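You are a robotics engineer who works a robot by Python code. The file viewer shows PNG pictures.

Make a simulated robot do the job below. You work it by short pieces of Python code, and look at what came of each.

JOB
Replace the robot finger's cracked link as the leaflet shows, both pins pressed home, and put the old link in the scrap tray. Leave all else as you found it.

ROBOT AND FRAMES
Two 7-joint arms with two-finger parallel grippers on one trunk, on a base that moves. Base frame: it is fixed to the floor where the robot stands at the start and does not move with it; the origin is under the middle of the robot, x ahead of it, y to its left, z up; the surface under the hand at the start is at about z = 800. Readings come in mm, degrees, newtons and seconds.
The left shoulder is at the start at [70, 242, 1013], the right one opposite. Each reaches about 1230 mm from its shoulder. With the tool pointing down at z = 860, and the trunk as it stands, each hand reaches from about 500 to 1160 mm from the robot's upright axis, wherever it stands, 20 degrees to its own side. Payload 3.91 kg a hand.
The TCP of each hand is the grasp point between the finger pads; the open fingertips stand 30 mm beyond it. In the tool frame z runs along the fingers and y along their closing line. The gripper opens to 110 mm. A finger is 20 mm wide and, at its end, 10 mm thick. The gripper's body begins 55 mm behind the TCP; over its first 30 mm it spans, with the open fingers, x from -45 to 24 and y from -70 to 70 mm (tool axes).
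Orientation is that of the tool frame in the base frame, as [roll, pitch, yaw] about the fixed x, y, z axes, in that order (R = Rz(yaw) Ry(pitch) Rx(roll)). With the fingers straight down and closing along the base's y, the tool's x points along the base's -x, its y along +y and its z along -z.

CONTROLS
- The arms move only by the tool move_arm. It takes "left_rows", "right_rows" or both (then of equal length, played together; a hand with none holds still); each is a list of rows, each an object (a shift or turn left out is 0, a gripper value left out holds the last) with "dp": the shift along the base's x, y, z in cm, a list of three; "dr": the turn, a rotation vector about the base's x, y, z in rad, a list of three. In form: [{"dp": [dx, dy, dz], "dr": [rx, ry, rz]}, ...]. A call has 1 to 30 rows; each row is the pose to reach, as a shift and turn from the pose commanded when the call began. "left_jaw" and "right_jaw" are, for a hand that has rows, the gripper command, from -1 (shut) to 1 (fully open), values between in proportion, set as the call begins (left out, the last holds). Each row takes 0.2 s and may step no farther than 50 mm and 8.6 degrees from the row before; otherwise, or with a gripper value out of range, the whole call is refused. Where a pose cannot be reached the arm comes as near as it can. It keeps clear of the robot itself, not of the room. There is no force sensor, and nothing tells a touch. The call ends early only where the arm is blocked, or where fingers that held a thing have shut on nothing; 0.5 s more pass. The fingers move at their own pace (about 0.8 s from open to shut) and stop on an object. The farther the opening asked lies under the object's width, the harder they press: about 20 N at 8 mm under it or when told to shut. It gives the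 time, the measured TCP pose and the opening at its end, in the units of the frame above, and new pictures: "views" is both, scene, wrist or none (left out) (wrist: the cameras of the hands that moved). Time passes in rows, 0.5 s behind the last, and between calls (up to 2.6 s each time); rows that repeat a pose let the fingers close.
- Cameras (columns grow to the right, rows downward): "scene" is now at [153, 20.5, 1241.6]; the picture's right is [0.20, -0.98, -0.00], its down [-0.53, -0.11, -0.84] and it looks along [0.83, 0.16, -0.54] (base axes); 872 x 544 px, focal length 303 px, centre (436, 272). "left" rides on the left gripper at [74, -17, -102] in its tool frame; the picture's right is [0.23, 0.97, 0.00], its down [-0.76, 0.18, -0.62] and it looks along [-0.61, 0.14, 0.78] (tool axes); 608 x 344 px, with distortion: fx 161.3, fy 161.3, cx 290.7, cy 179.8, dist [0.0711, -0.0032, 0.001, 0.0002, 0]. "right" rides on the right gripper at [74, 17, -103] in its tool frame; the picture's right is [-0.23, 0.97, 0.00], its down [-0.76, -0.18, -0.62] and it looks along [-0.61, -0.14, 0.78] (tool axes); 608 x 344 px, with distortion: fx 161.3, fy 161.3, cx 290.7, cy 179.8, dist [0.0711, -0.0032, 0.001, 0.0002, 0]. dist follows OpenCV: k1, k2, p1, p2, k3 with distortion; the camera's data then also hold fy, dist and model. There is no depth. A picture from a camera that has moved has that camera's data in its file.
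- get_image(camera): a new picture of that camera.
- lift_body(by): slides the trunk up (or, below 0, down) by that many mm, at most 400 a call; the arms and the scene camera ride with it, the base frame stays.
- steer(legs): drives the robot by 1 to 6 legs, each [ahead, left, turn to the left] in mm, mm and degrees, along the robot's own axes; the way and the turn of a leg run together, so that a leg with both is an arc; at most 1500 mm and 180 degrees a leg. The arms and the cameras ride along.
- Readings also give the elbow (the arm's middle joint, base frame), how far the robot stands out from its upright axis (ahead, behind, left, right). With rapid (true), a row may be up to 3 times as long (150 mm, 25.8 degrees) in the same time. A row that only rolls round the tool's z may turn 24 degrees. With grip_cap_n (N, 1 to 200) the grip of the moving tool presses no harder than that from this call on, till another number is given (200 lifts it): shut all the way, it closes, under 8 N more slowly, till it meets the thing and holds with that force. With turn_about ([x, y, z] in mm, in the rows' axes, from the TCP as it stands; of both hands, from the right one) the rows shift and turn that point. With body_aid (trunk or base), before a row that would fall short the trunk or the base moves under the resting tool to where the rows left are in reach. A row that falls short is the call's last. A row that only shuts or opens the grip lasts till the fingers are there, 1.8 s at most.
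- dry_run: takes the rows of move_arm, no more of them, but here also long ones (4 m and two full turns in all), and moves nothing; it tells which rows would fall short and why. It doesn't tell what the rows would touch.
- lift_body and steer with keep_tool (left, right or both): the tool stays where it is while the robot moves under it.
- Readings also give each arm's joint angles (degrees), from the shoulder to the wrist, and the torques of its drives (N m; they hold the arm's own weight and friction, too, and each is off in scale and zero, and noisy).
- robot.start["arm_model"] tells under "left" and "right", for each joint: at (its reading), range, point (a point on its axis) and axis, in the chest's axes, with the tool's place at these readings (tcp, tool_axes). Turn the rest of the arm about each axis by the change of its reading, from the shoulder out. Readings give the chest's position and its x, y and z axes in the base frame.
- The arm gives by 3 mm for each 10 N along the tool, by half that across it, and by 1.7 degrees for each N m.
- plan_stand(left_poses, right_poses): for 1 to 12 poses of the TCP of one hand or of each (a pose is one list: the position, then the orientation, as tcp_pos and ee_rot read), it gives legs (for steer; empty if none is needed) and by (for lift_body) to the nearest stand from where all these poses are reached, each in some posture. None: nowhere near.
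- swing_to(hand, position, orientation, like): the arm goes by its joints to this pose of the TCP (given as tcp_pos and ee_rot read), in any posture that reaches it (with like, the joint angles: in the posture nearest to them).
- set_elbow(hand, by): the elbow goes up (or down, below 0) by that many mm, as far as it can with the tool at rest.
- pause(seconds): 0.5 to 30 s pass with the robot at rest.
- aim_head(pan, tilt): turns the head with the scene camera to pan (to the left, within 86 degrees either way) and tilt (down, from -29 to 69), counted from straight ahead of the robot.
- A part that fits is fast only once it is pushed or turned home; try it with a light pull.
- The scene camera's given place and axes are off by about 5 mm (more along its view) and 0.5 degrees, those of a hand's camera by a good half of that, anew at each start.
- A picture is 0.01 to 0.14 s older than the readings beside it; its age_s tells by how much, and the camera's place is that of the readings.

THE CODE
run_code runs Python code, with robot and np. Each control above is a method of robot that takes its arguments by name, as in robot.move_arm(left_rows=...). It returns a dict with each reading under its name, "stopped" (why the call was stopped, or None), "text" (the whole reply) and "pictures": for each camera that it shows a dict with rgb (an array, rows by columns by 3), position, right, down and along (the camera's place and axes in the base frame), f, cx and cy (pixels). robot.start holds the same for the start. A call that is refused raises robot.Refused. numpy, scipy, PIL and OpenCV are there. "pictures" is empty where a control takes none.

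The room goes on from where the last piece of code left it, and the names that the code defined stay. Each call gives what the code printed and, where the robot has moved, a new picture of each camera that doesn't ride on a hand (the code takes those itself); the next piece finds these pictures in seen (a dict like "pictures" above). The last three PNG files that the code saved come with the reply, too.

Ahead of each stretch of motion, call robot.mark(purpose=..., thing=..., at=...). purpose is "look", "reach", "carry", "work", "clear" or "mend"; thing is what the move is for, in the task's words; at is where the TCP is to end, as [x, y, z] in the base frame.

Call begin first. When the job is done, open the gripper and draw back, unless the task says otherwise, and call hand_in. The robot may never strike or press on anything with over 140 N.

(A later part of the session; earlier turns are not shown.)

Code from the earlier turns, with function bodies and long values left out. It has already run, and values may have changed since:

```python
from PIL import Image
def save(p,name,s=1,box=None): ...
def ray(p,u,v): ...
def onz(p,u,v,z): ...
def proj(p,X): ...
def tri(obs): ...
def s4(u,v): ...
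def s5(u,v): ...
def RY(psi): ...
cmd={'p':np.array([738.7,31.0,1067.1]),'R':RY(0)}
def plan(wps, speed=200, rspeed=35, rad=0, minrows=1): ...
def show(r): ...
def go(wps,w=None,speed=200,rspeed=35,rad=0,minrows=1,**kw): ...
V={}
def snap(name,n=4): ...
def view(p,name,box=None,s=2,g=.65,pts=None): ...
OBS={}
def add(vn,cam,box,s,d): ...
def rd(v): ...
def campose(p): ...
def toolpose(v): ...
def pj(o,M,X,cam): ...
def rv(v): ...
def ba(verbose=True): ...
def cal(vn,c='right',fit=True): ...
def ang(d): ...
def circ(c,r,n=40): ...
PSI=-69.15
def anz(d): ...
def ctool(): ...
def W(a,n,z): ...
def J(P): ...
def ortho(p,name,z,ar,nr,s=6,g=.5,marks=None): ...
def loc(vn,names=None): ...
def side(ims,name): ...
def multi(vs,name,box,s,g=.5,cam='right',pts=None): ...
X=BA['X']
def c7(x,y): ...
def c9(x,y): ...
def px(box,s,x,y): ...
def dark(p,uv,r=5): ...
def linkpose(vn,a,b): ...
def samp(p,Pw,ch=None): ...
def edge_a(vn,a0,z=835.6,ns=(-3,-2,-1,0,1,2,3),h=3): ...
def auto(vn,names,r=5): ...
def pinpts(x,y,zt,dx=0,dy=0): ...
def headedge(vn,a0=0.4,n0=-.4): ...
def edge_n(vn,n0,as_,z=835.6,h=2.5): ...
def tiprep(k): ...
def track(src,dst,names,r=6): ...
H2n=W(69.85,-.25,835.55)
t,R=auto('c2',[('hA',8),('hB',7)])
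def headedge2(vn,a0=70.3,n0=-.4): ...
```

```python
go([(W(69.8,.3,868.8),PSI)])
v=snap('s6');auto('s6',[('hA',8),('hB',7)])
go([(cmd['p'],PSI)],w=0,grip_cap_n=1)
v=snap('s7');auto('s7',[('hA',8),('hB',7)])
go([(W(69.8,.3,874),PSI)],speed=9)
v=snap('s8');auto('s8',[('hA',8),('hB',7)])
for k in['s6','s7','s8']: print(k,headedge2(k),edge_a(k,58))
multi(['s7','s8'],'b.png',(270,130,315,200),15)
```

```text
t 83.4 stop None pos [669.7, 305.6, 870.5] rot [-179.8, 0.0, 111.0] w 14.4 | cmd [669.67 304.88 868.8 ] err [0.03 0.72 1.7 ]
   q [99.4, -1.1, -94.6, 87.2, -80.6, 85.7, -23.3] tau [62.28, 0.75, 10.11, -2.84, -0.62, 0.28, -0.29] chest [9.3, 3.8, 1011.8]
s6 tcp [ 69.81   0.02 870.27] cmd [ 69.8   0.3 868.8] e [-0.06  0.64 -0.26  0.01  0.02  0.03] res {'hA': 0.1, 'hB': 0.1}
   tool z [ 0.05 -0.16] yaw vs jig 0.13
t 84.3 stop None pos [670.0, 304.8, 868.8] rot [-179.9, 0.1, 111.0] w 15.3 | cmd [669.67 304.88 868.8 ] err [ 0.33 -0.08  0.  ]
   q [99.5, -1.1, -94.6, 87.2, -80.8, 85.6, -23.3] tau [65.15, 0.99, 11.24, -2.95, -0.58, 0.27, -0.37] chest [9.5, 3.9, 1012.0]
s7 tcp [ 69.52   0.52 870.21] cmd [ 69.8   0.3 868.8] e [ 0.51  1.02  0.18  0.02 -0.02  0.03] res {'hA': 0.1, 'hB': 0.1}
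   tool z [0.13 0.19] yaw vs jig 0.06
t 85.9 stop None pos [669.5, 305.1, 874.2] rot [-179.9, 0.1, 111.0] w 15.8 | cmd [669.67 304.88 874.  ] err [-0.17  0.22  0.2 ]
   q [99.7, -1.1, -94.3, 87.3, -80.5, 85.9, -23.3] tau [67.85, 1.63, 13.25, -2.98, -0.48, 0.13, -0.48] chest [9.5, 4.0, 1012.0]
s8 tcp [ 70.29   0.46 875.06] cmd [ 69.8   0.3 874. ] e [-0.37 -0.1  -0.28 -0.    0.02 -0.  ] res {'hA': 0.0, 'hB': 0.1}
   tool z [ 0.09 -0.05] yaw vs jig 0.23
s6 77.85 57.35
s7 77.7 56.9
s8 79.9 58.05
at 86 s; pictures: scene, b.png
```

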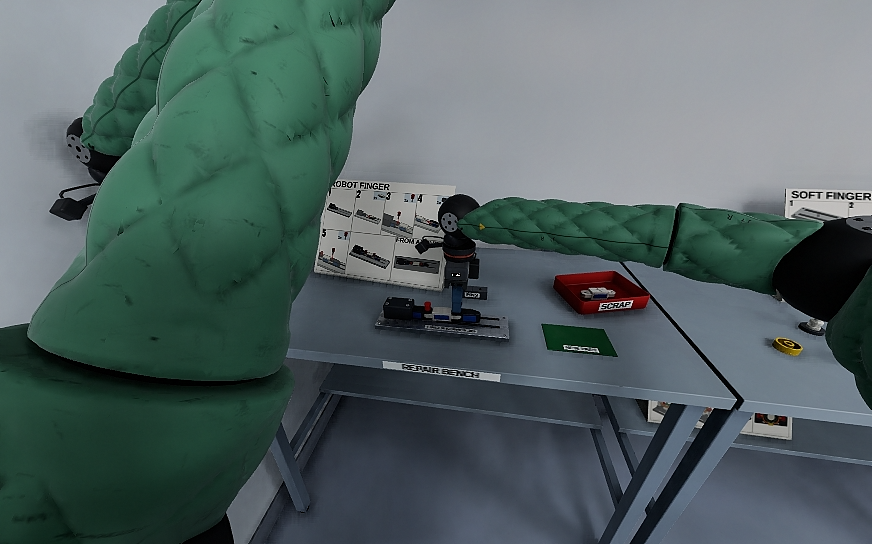

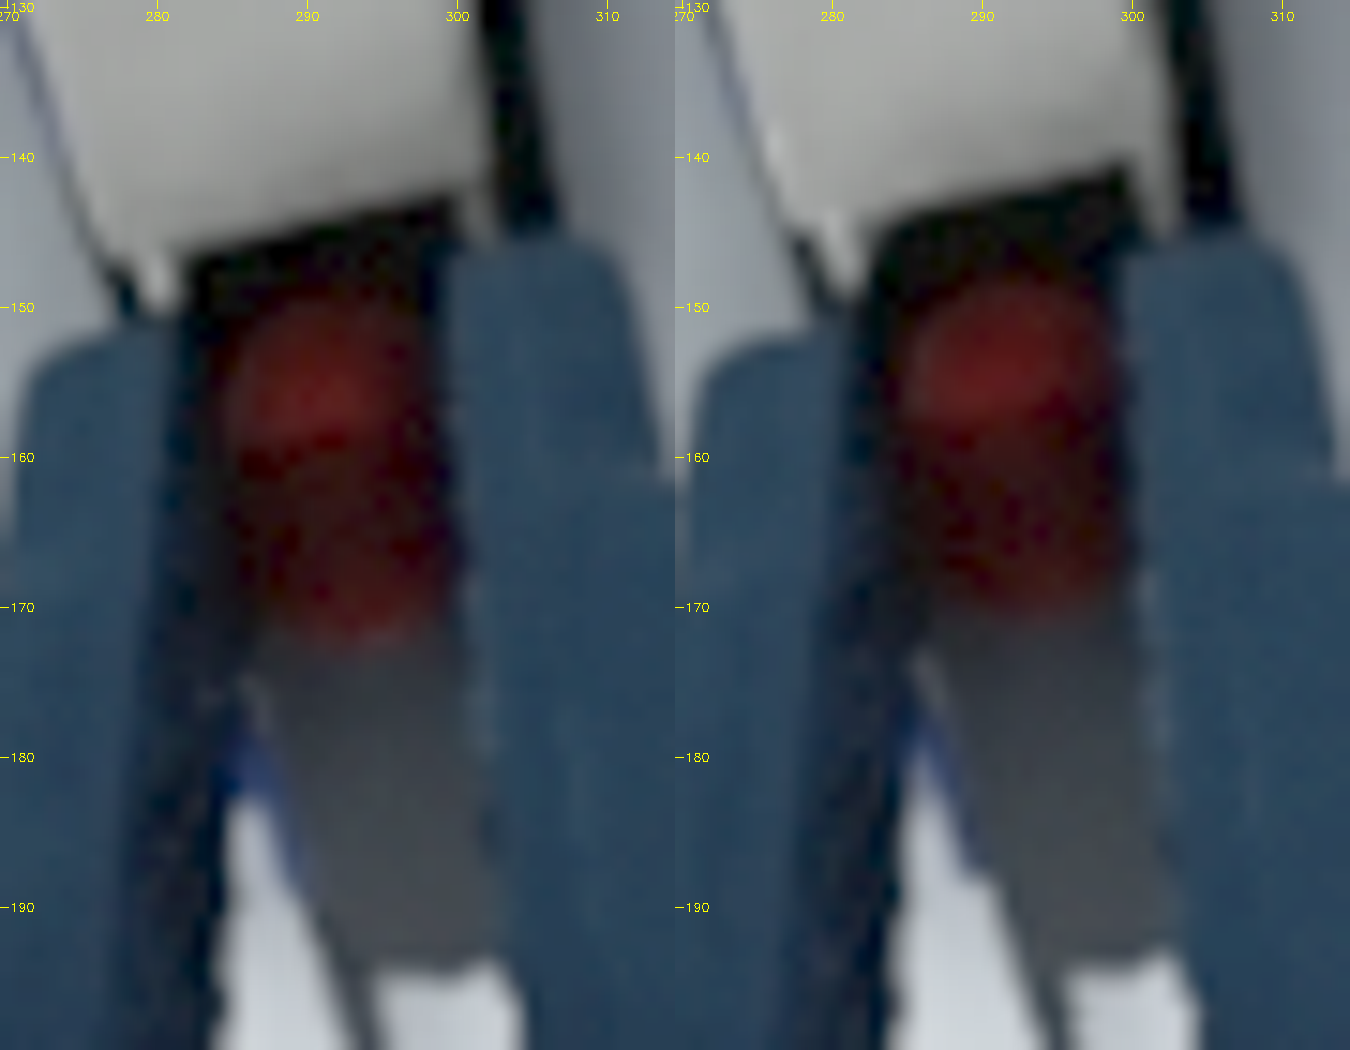

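```python
multi(['s7','s8'],'a.png',(420,290,490,335),10,cam='scene')
multi(['s7','s8'],'b.png',(245,40,330,215),7)
```

```text
at 86 s; pictures: a.png, b.png
```

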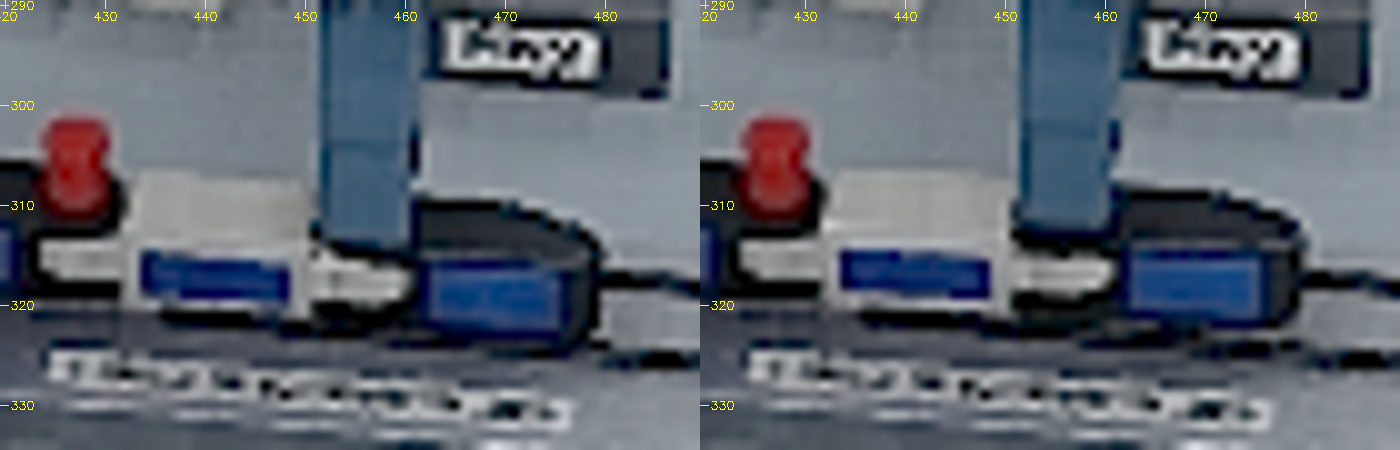

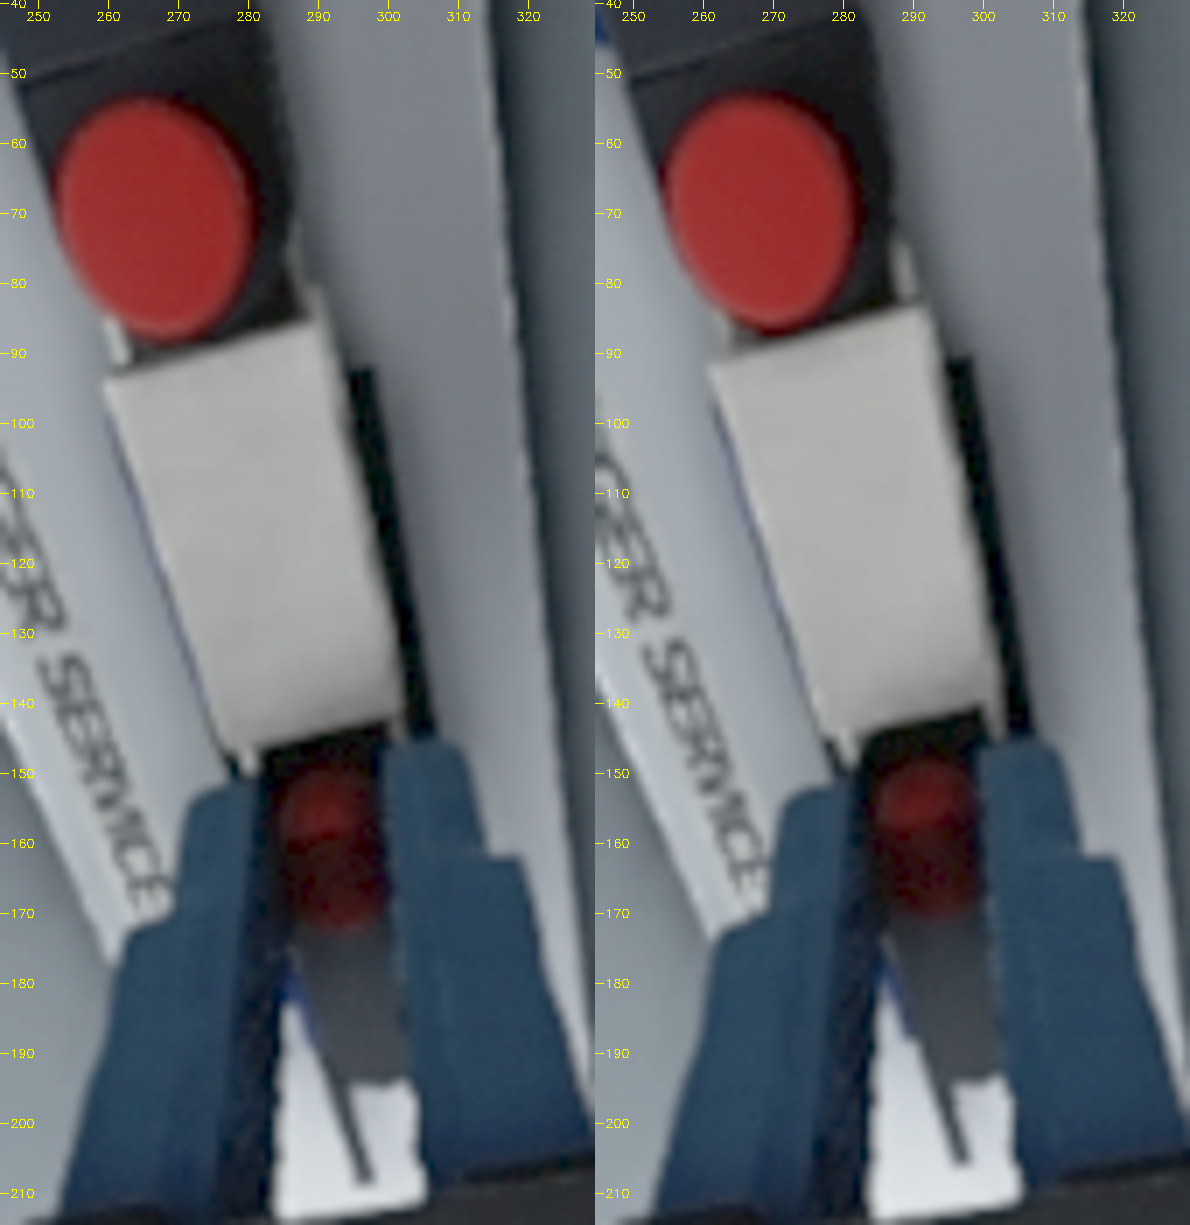

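```python
go([(W(69.8,.1,870),PSI)],speed=12)
robot.mark(purpose='clear',thing='outer pin',at=list(W(70,0,900)))
go([(cmd['p'],PSI)],w=60)
v=snap('s9');auto('s9',[('hA',8),('hB',7)]);track('g2','s9',['railF'])
for k in['g2','s9']: print(k,headedge2(k),edge_a(k,58),edge_a(k,13))
Image.fromarray(np.vstack([ortho(cal(k),None,851.1,(-15,115),(-18,18),10,g=.5) for k in['g2','s9']])).save('a.png')
multi(['g2','s9'],'b.png',(245,40,330,215),7)
```

```text
t 86.8 stop None pos [667.5, 304.7, 872.7] rot [-180.0, 0.1, 111.0] w 15.8 | cmd [669.48 304.81 870.  ] err [-1.98 -0.11  2.7 ]
   q [99.6, -1.0, -94.5, 87.5, -80.7, 85.7, -23.2] tau [63.39, 2.08, 12.28, -3.11, -0.56, 0.4, -0.48] chest [9.4, 3.9, 1012.0]
t 87.5 stop None pos [669.1, 304.1, 871.7] rot [-179.7, 0.1, 111.0] w 59.6 | cmd [669.48 304.81 870.  ] err [-0.38 -0.71  1.7 ]
   q [99.5, -1.1, -94.5, 87.4, -80.7, 85.8, -23.2] tau [63.92, 1.36, 12.79, -2.88, -0.42, 0.22, -0.36] chest [9.4, 3.9, 1012.0]
s9 tcp [ 69.92  -1.03 871.36] cmd [ 69.8   0.1 870. ] e [ 0.73 -0.02  0.8   0.   -0.05 -0.01] res {'hA': 0.1, 'hB': 0.1}
   tool z [ 0.11 -0.08] yaw vs jig 0.25
s9 tcp [ 69.72  -1.1  871.2 ] cmd [ 69.8   0.1 870. ] e [ 0.59  0.14  0.64  0.05 -0.08 -0.05] res {'hA': 0.2, 'hB': 0.2, 'railF': 1.6}
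   tool z [ 0.08 -0.03] yaw vs jig 0.21
g2 77.6 57.5 13.15
s9 80.55 56.65 12.65
at 88 s; pictures: scene, a.png, b.png
```

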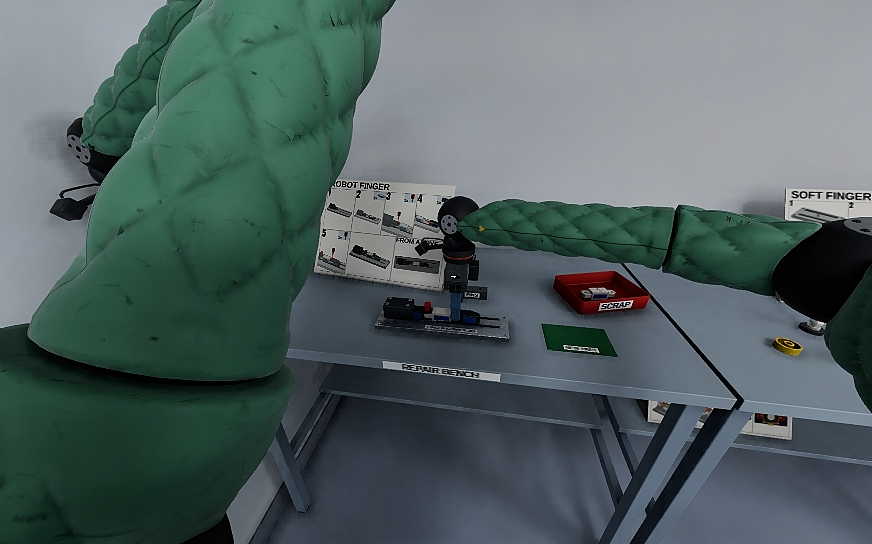

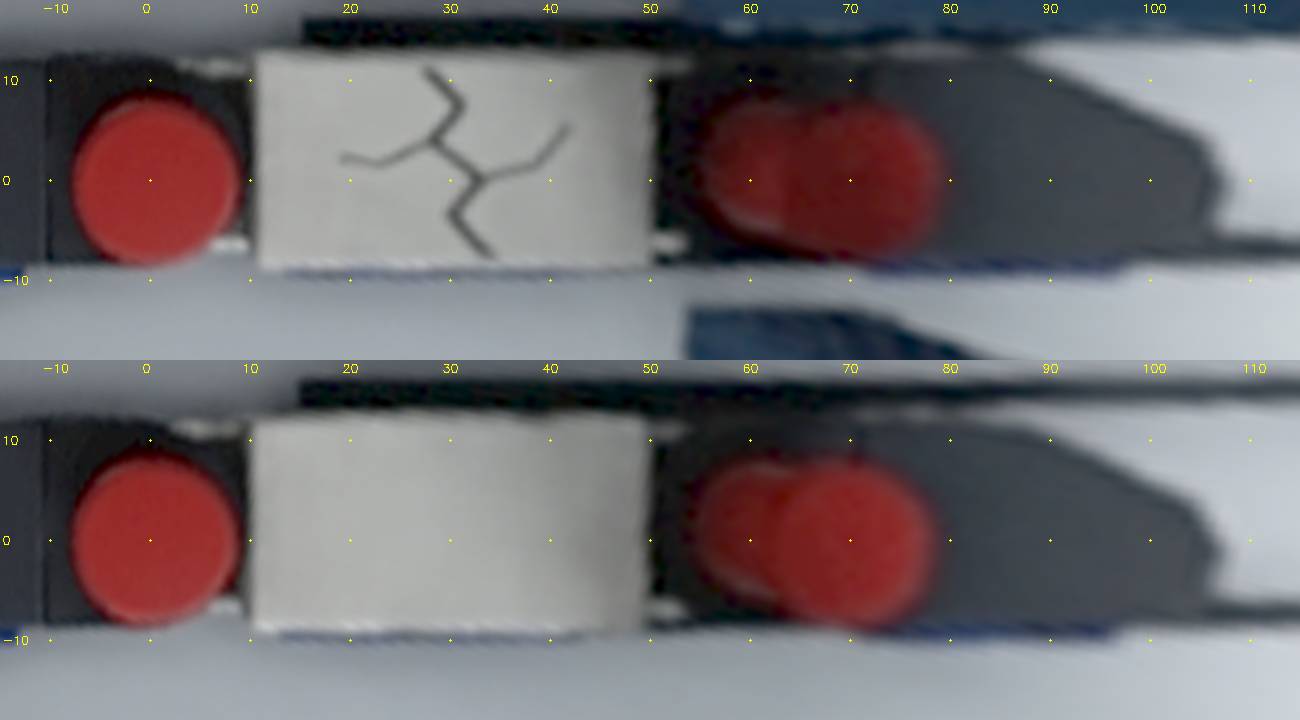

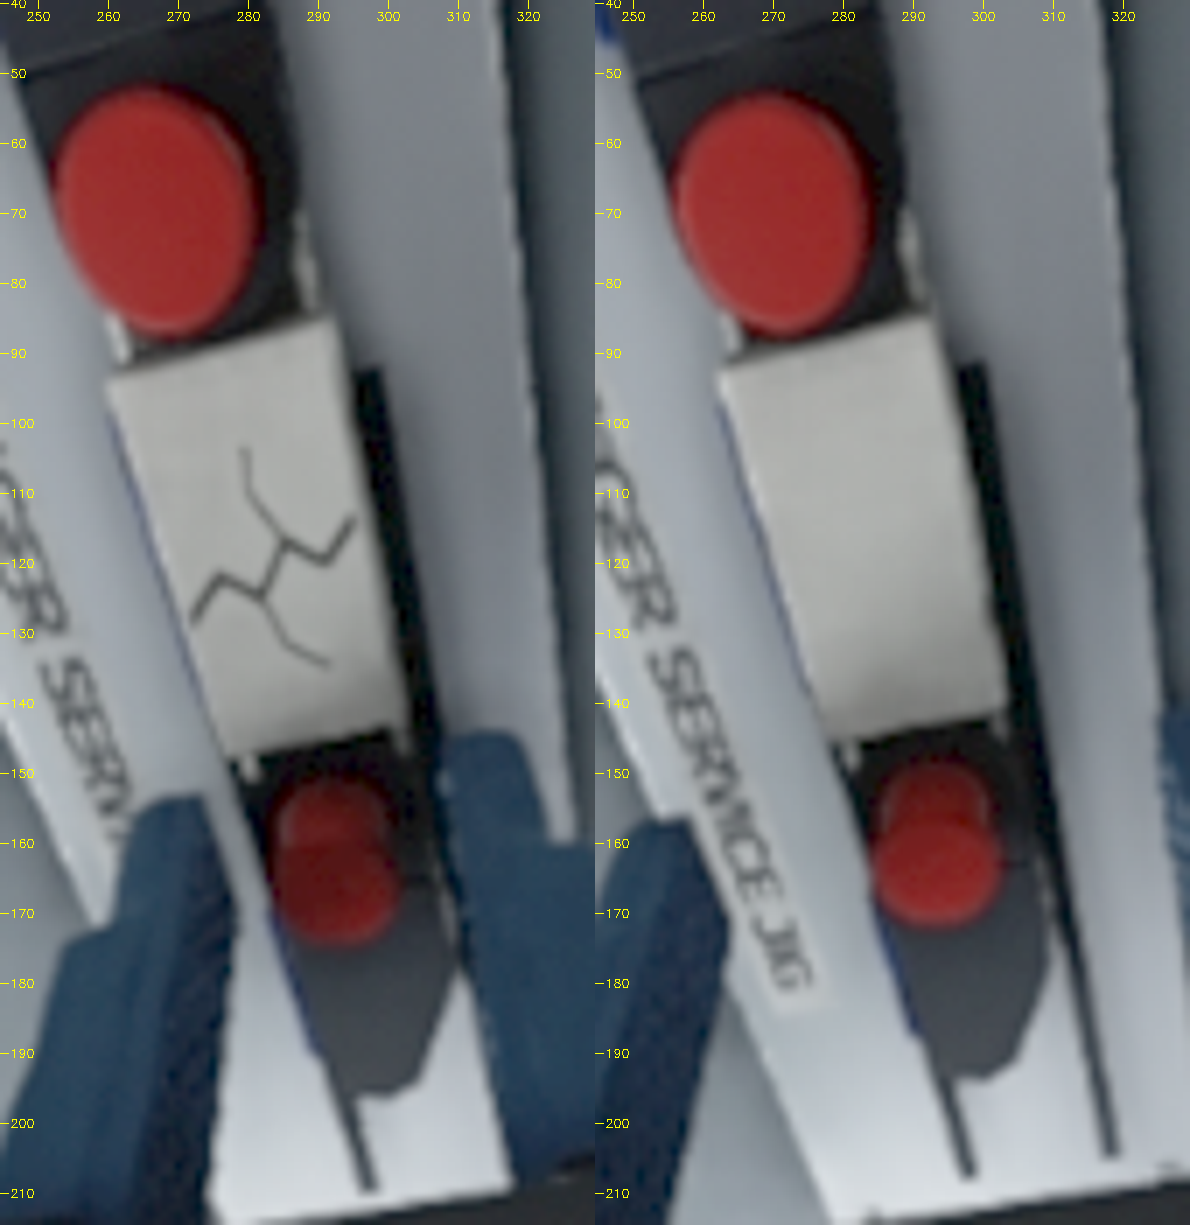

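```python
robot.mark(purpose='clear',thing='robot finger',at=list(W(70,-70,990)))
go([(W(69.8,.1,925),PSI),(W(70,-70,990),PSI)],w=110,speed=140,rad=30,grip_cap_n=200)
v=snap('end')
view(v['right'],'a.png',(260,0,460,200),6)
multi(['h1','end'],'b.png',(410,292,490,335),9,cam='scene')
view(v['scene'],'c.png',(300,170,680,380),3.5)
```

```text
t 89.4 stop None pos [603.0, 281.9, 994.4] rot [179.8, 0.2, 111.0] w 109.9 | cmd [604.02 279.75 990.  ] err [-1.02  2.15  4.4 ]
   q [106.9, 1.9, -88.1, 95.1, -73.7, 90.8, -17.4] tau [59.95, 2.5, 11.72, -6.1, -0.53, 0.4, -0.53] chest [9.4, 3.7, 1013.1]
at 89 s; pictures: scene, a.png, b.png, c.png
```

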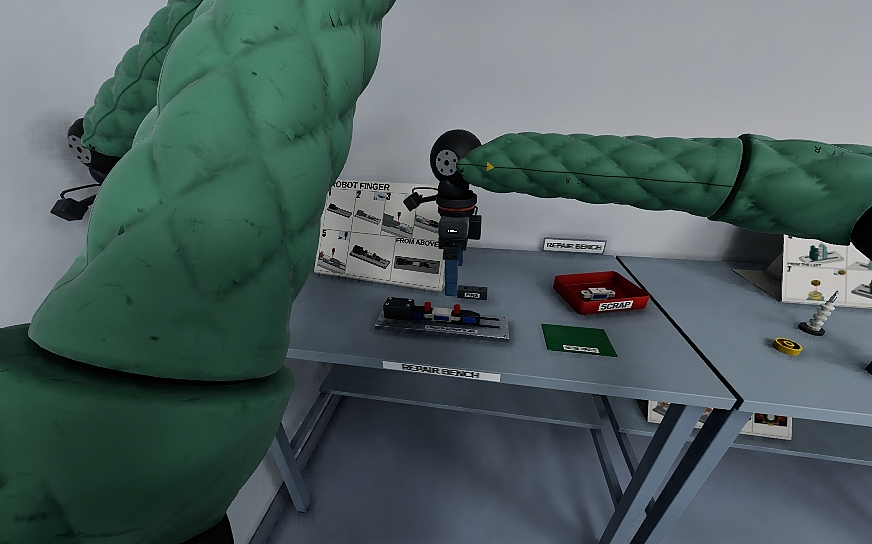

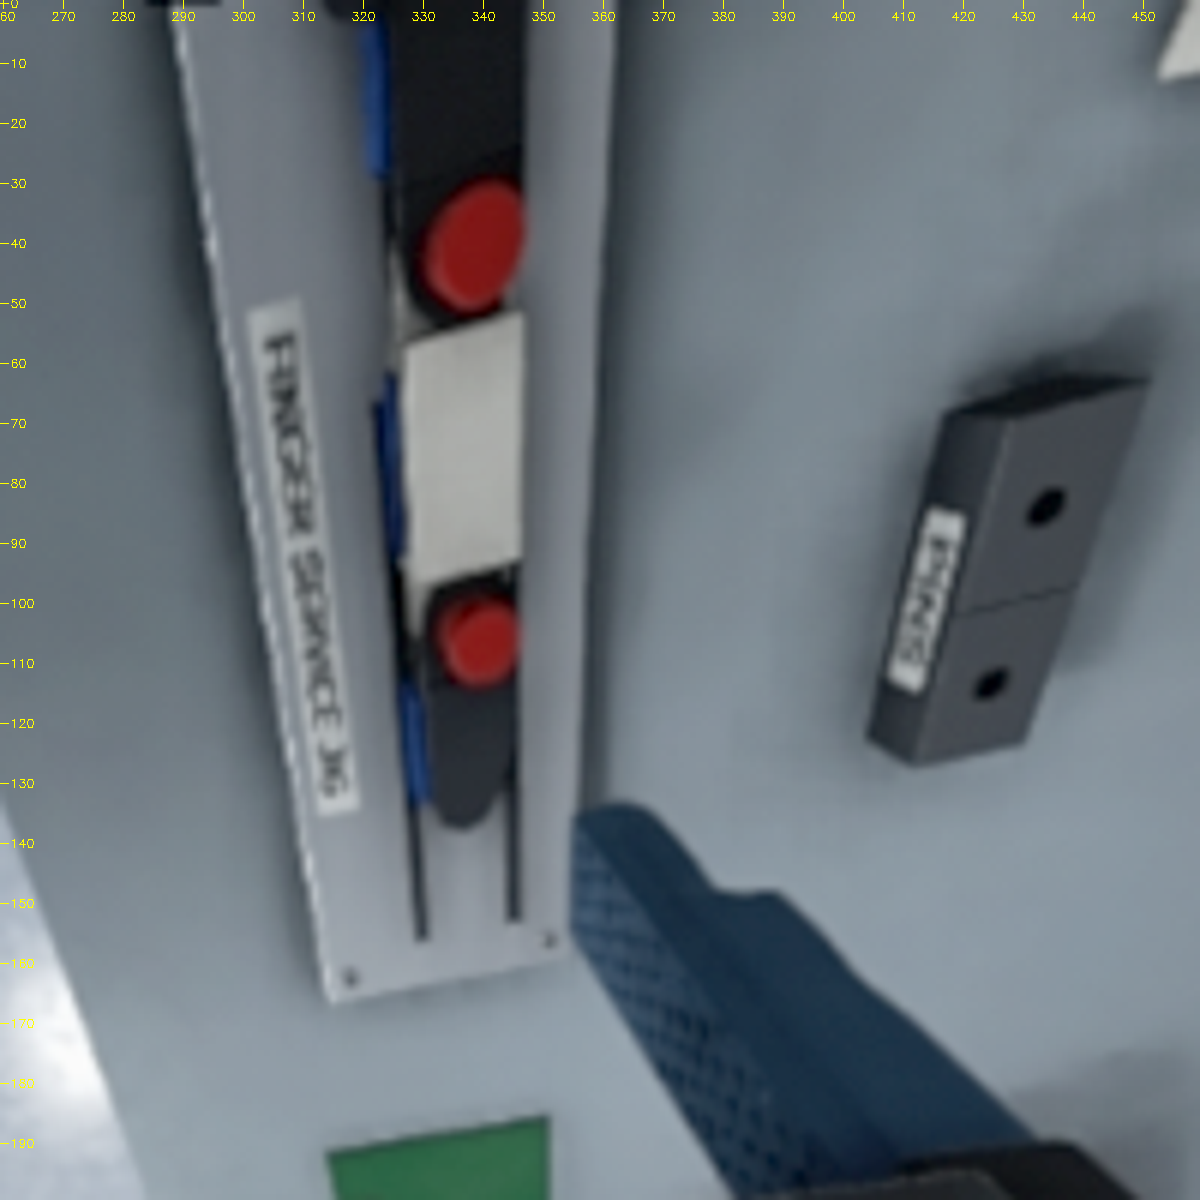

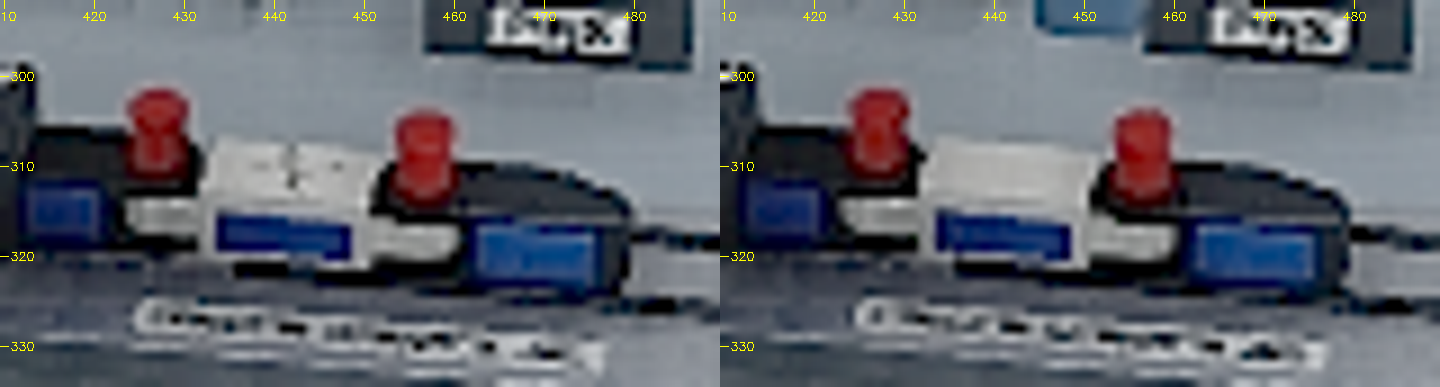

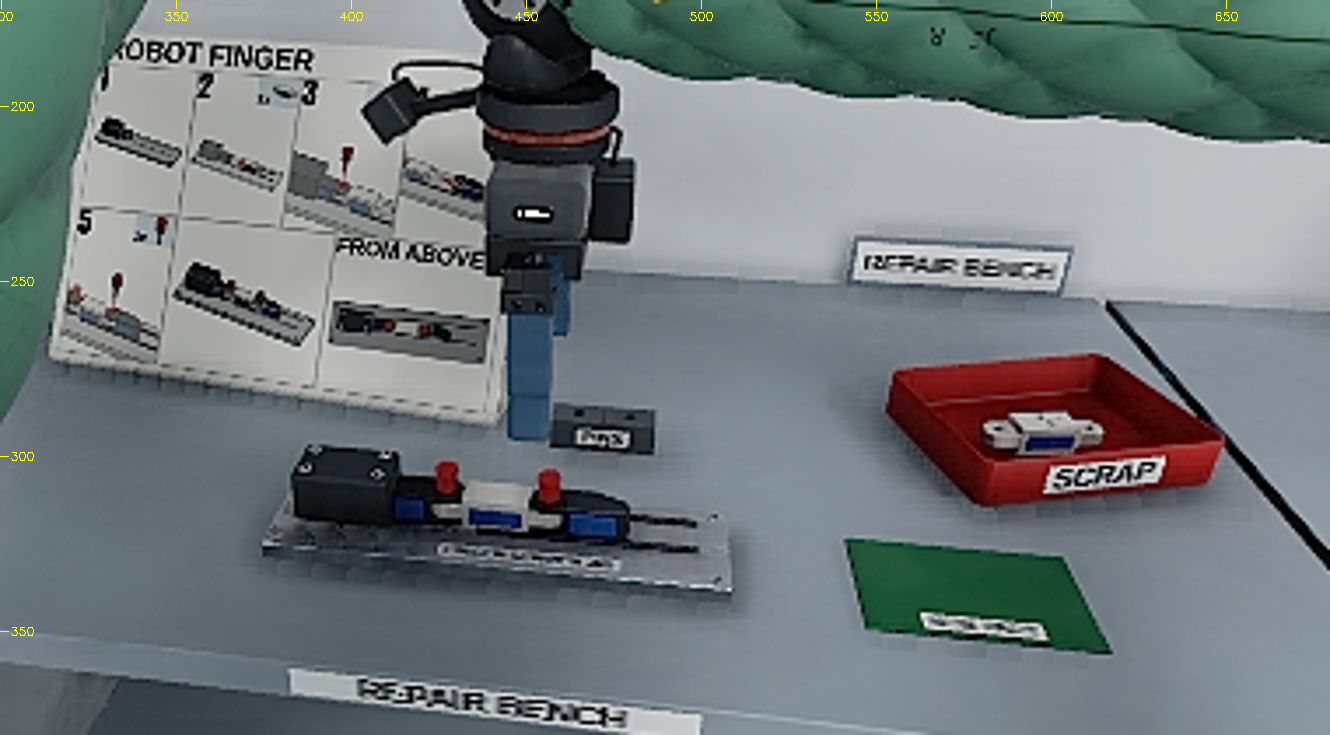

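```python
add('end','right',(260,0),6,dict(hA=(1045,507),hB=(991,684),scF=(350,978),scB=(550,938),railF=(423,940),railB=(514,922),hd1=(1150,380),hdb1=(943,412)))
loc('end');del OBS['railF'][('s9','right')]
add('s9','right',(245,40),7,dict(railF=(971-595,1178),railB=(1114-595,1157),rB0=(973-595,364)));loc('s9')
for n,a,b in[('pin1',(478,244),(772-595,213)),('pin2',(483,645),(937-595,873))]:
    P_,e=tri([(cal('end'),*px((260,0),6,*a)),(cal('s9'),*px((245,40),7,*b))]);print(n,'now',J(P_),e,'at start',J(X[n]))
```

```text
end tcp [ 68.8  -70.72 994.46] cmd [ 70. -70. 990.] e [ 0.31  0.38  0.14  0.05 -0.04 -0.  ] res {'hA': 0.0, 'hB': 0.2, 'scF': 0.1, 'scB': 0.3, 'railF': 0.1, 'railB': 0.2, 'hd1': 0.4, 'hdb1': 0.1}
   tool z [0.11 0.22] yaw vs jig 0.22
s9 tcp [ 69.9   -1.19 871.39] cmd [ 69.8   0.1 870. ] e [ 0.57 -0.06  0.83  0.03 -0.06 -0.  ] res {'hA': 0.2, 'hB': 0.2, 'railF': 0.1, 'railB': 0.4, 'rB0': 0.2}
   tool z [ 0.09 -0.06] yaw vs jig 0.26
pin1 now [  0.06  -0.58 848.44] [0.19, 0.19] at start [  0.24  -0.29 851.04]
pin2 now [ 70.19  -0.86 850.69] [0.44, 0.44] at start [ 70.7   -0.33 851.15]
at 89 s; pictures: none, as the robot has not moved
```

Request:
hand_in()

```text
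Handed in.
```

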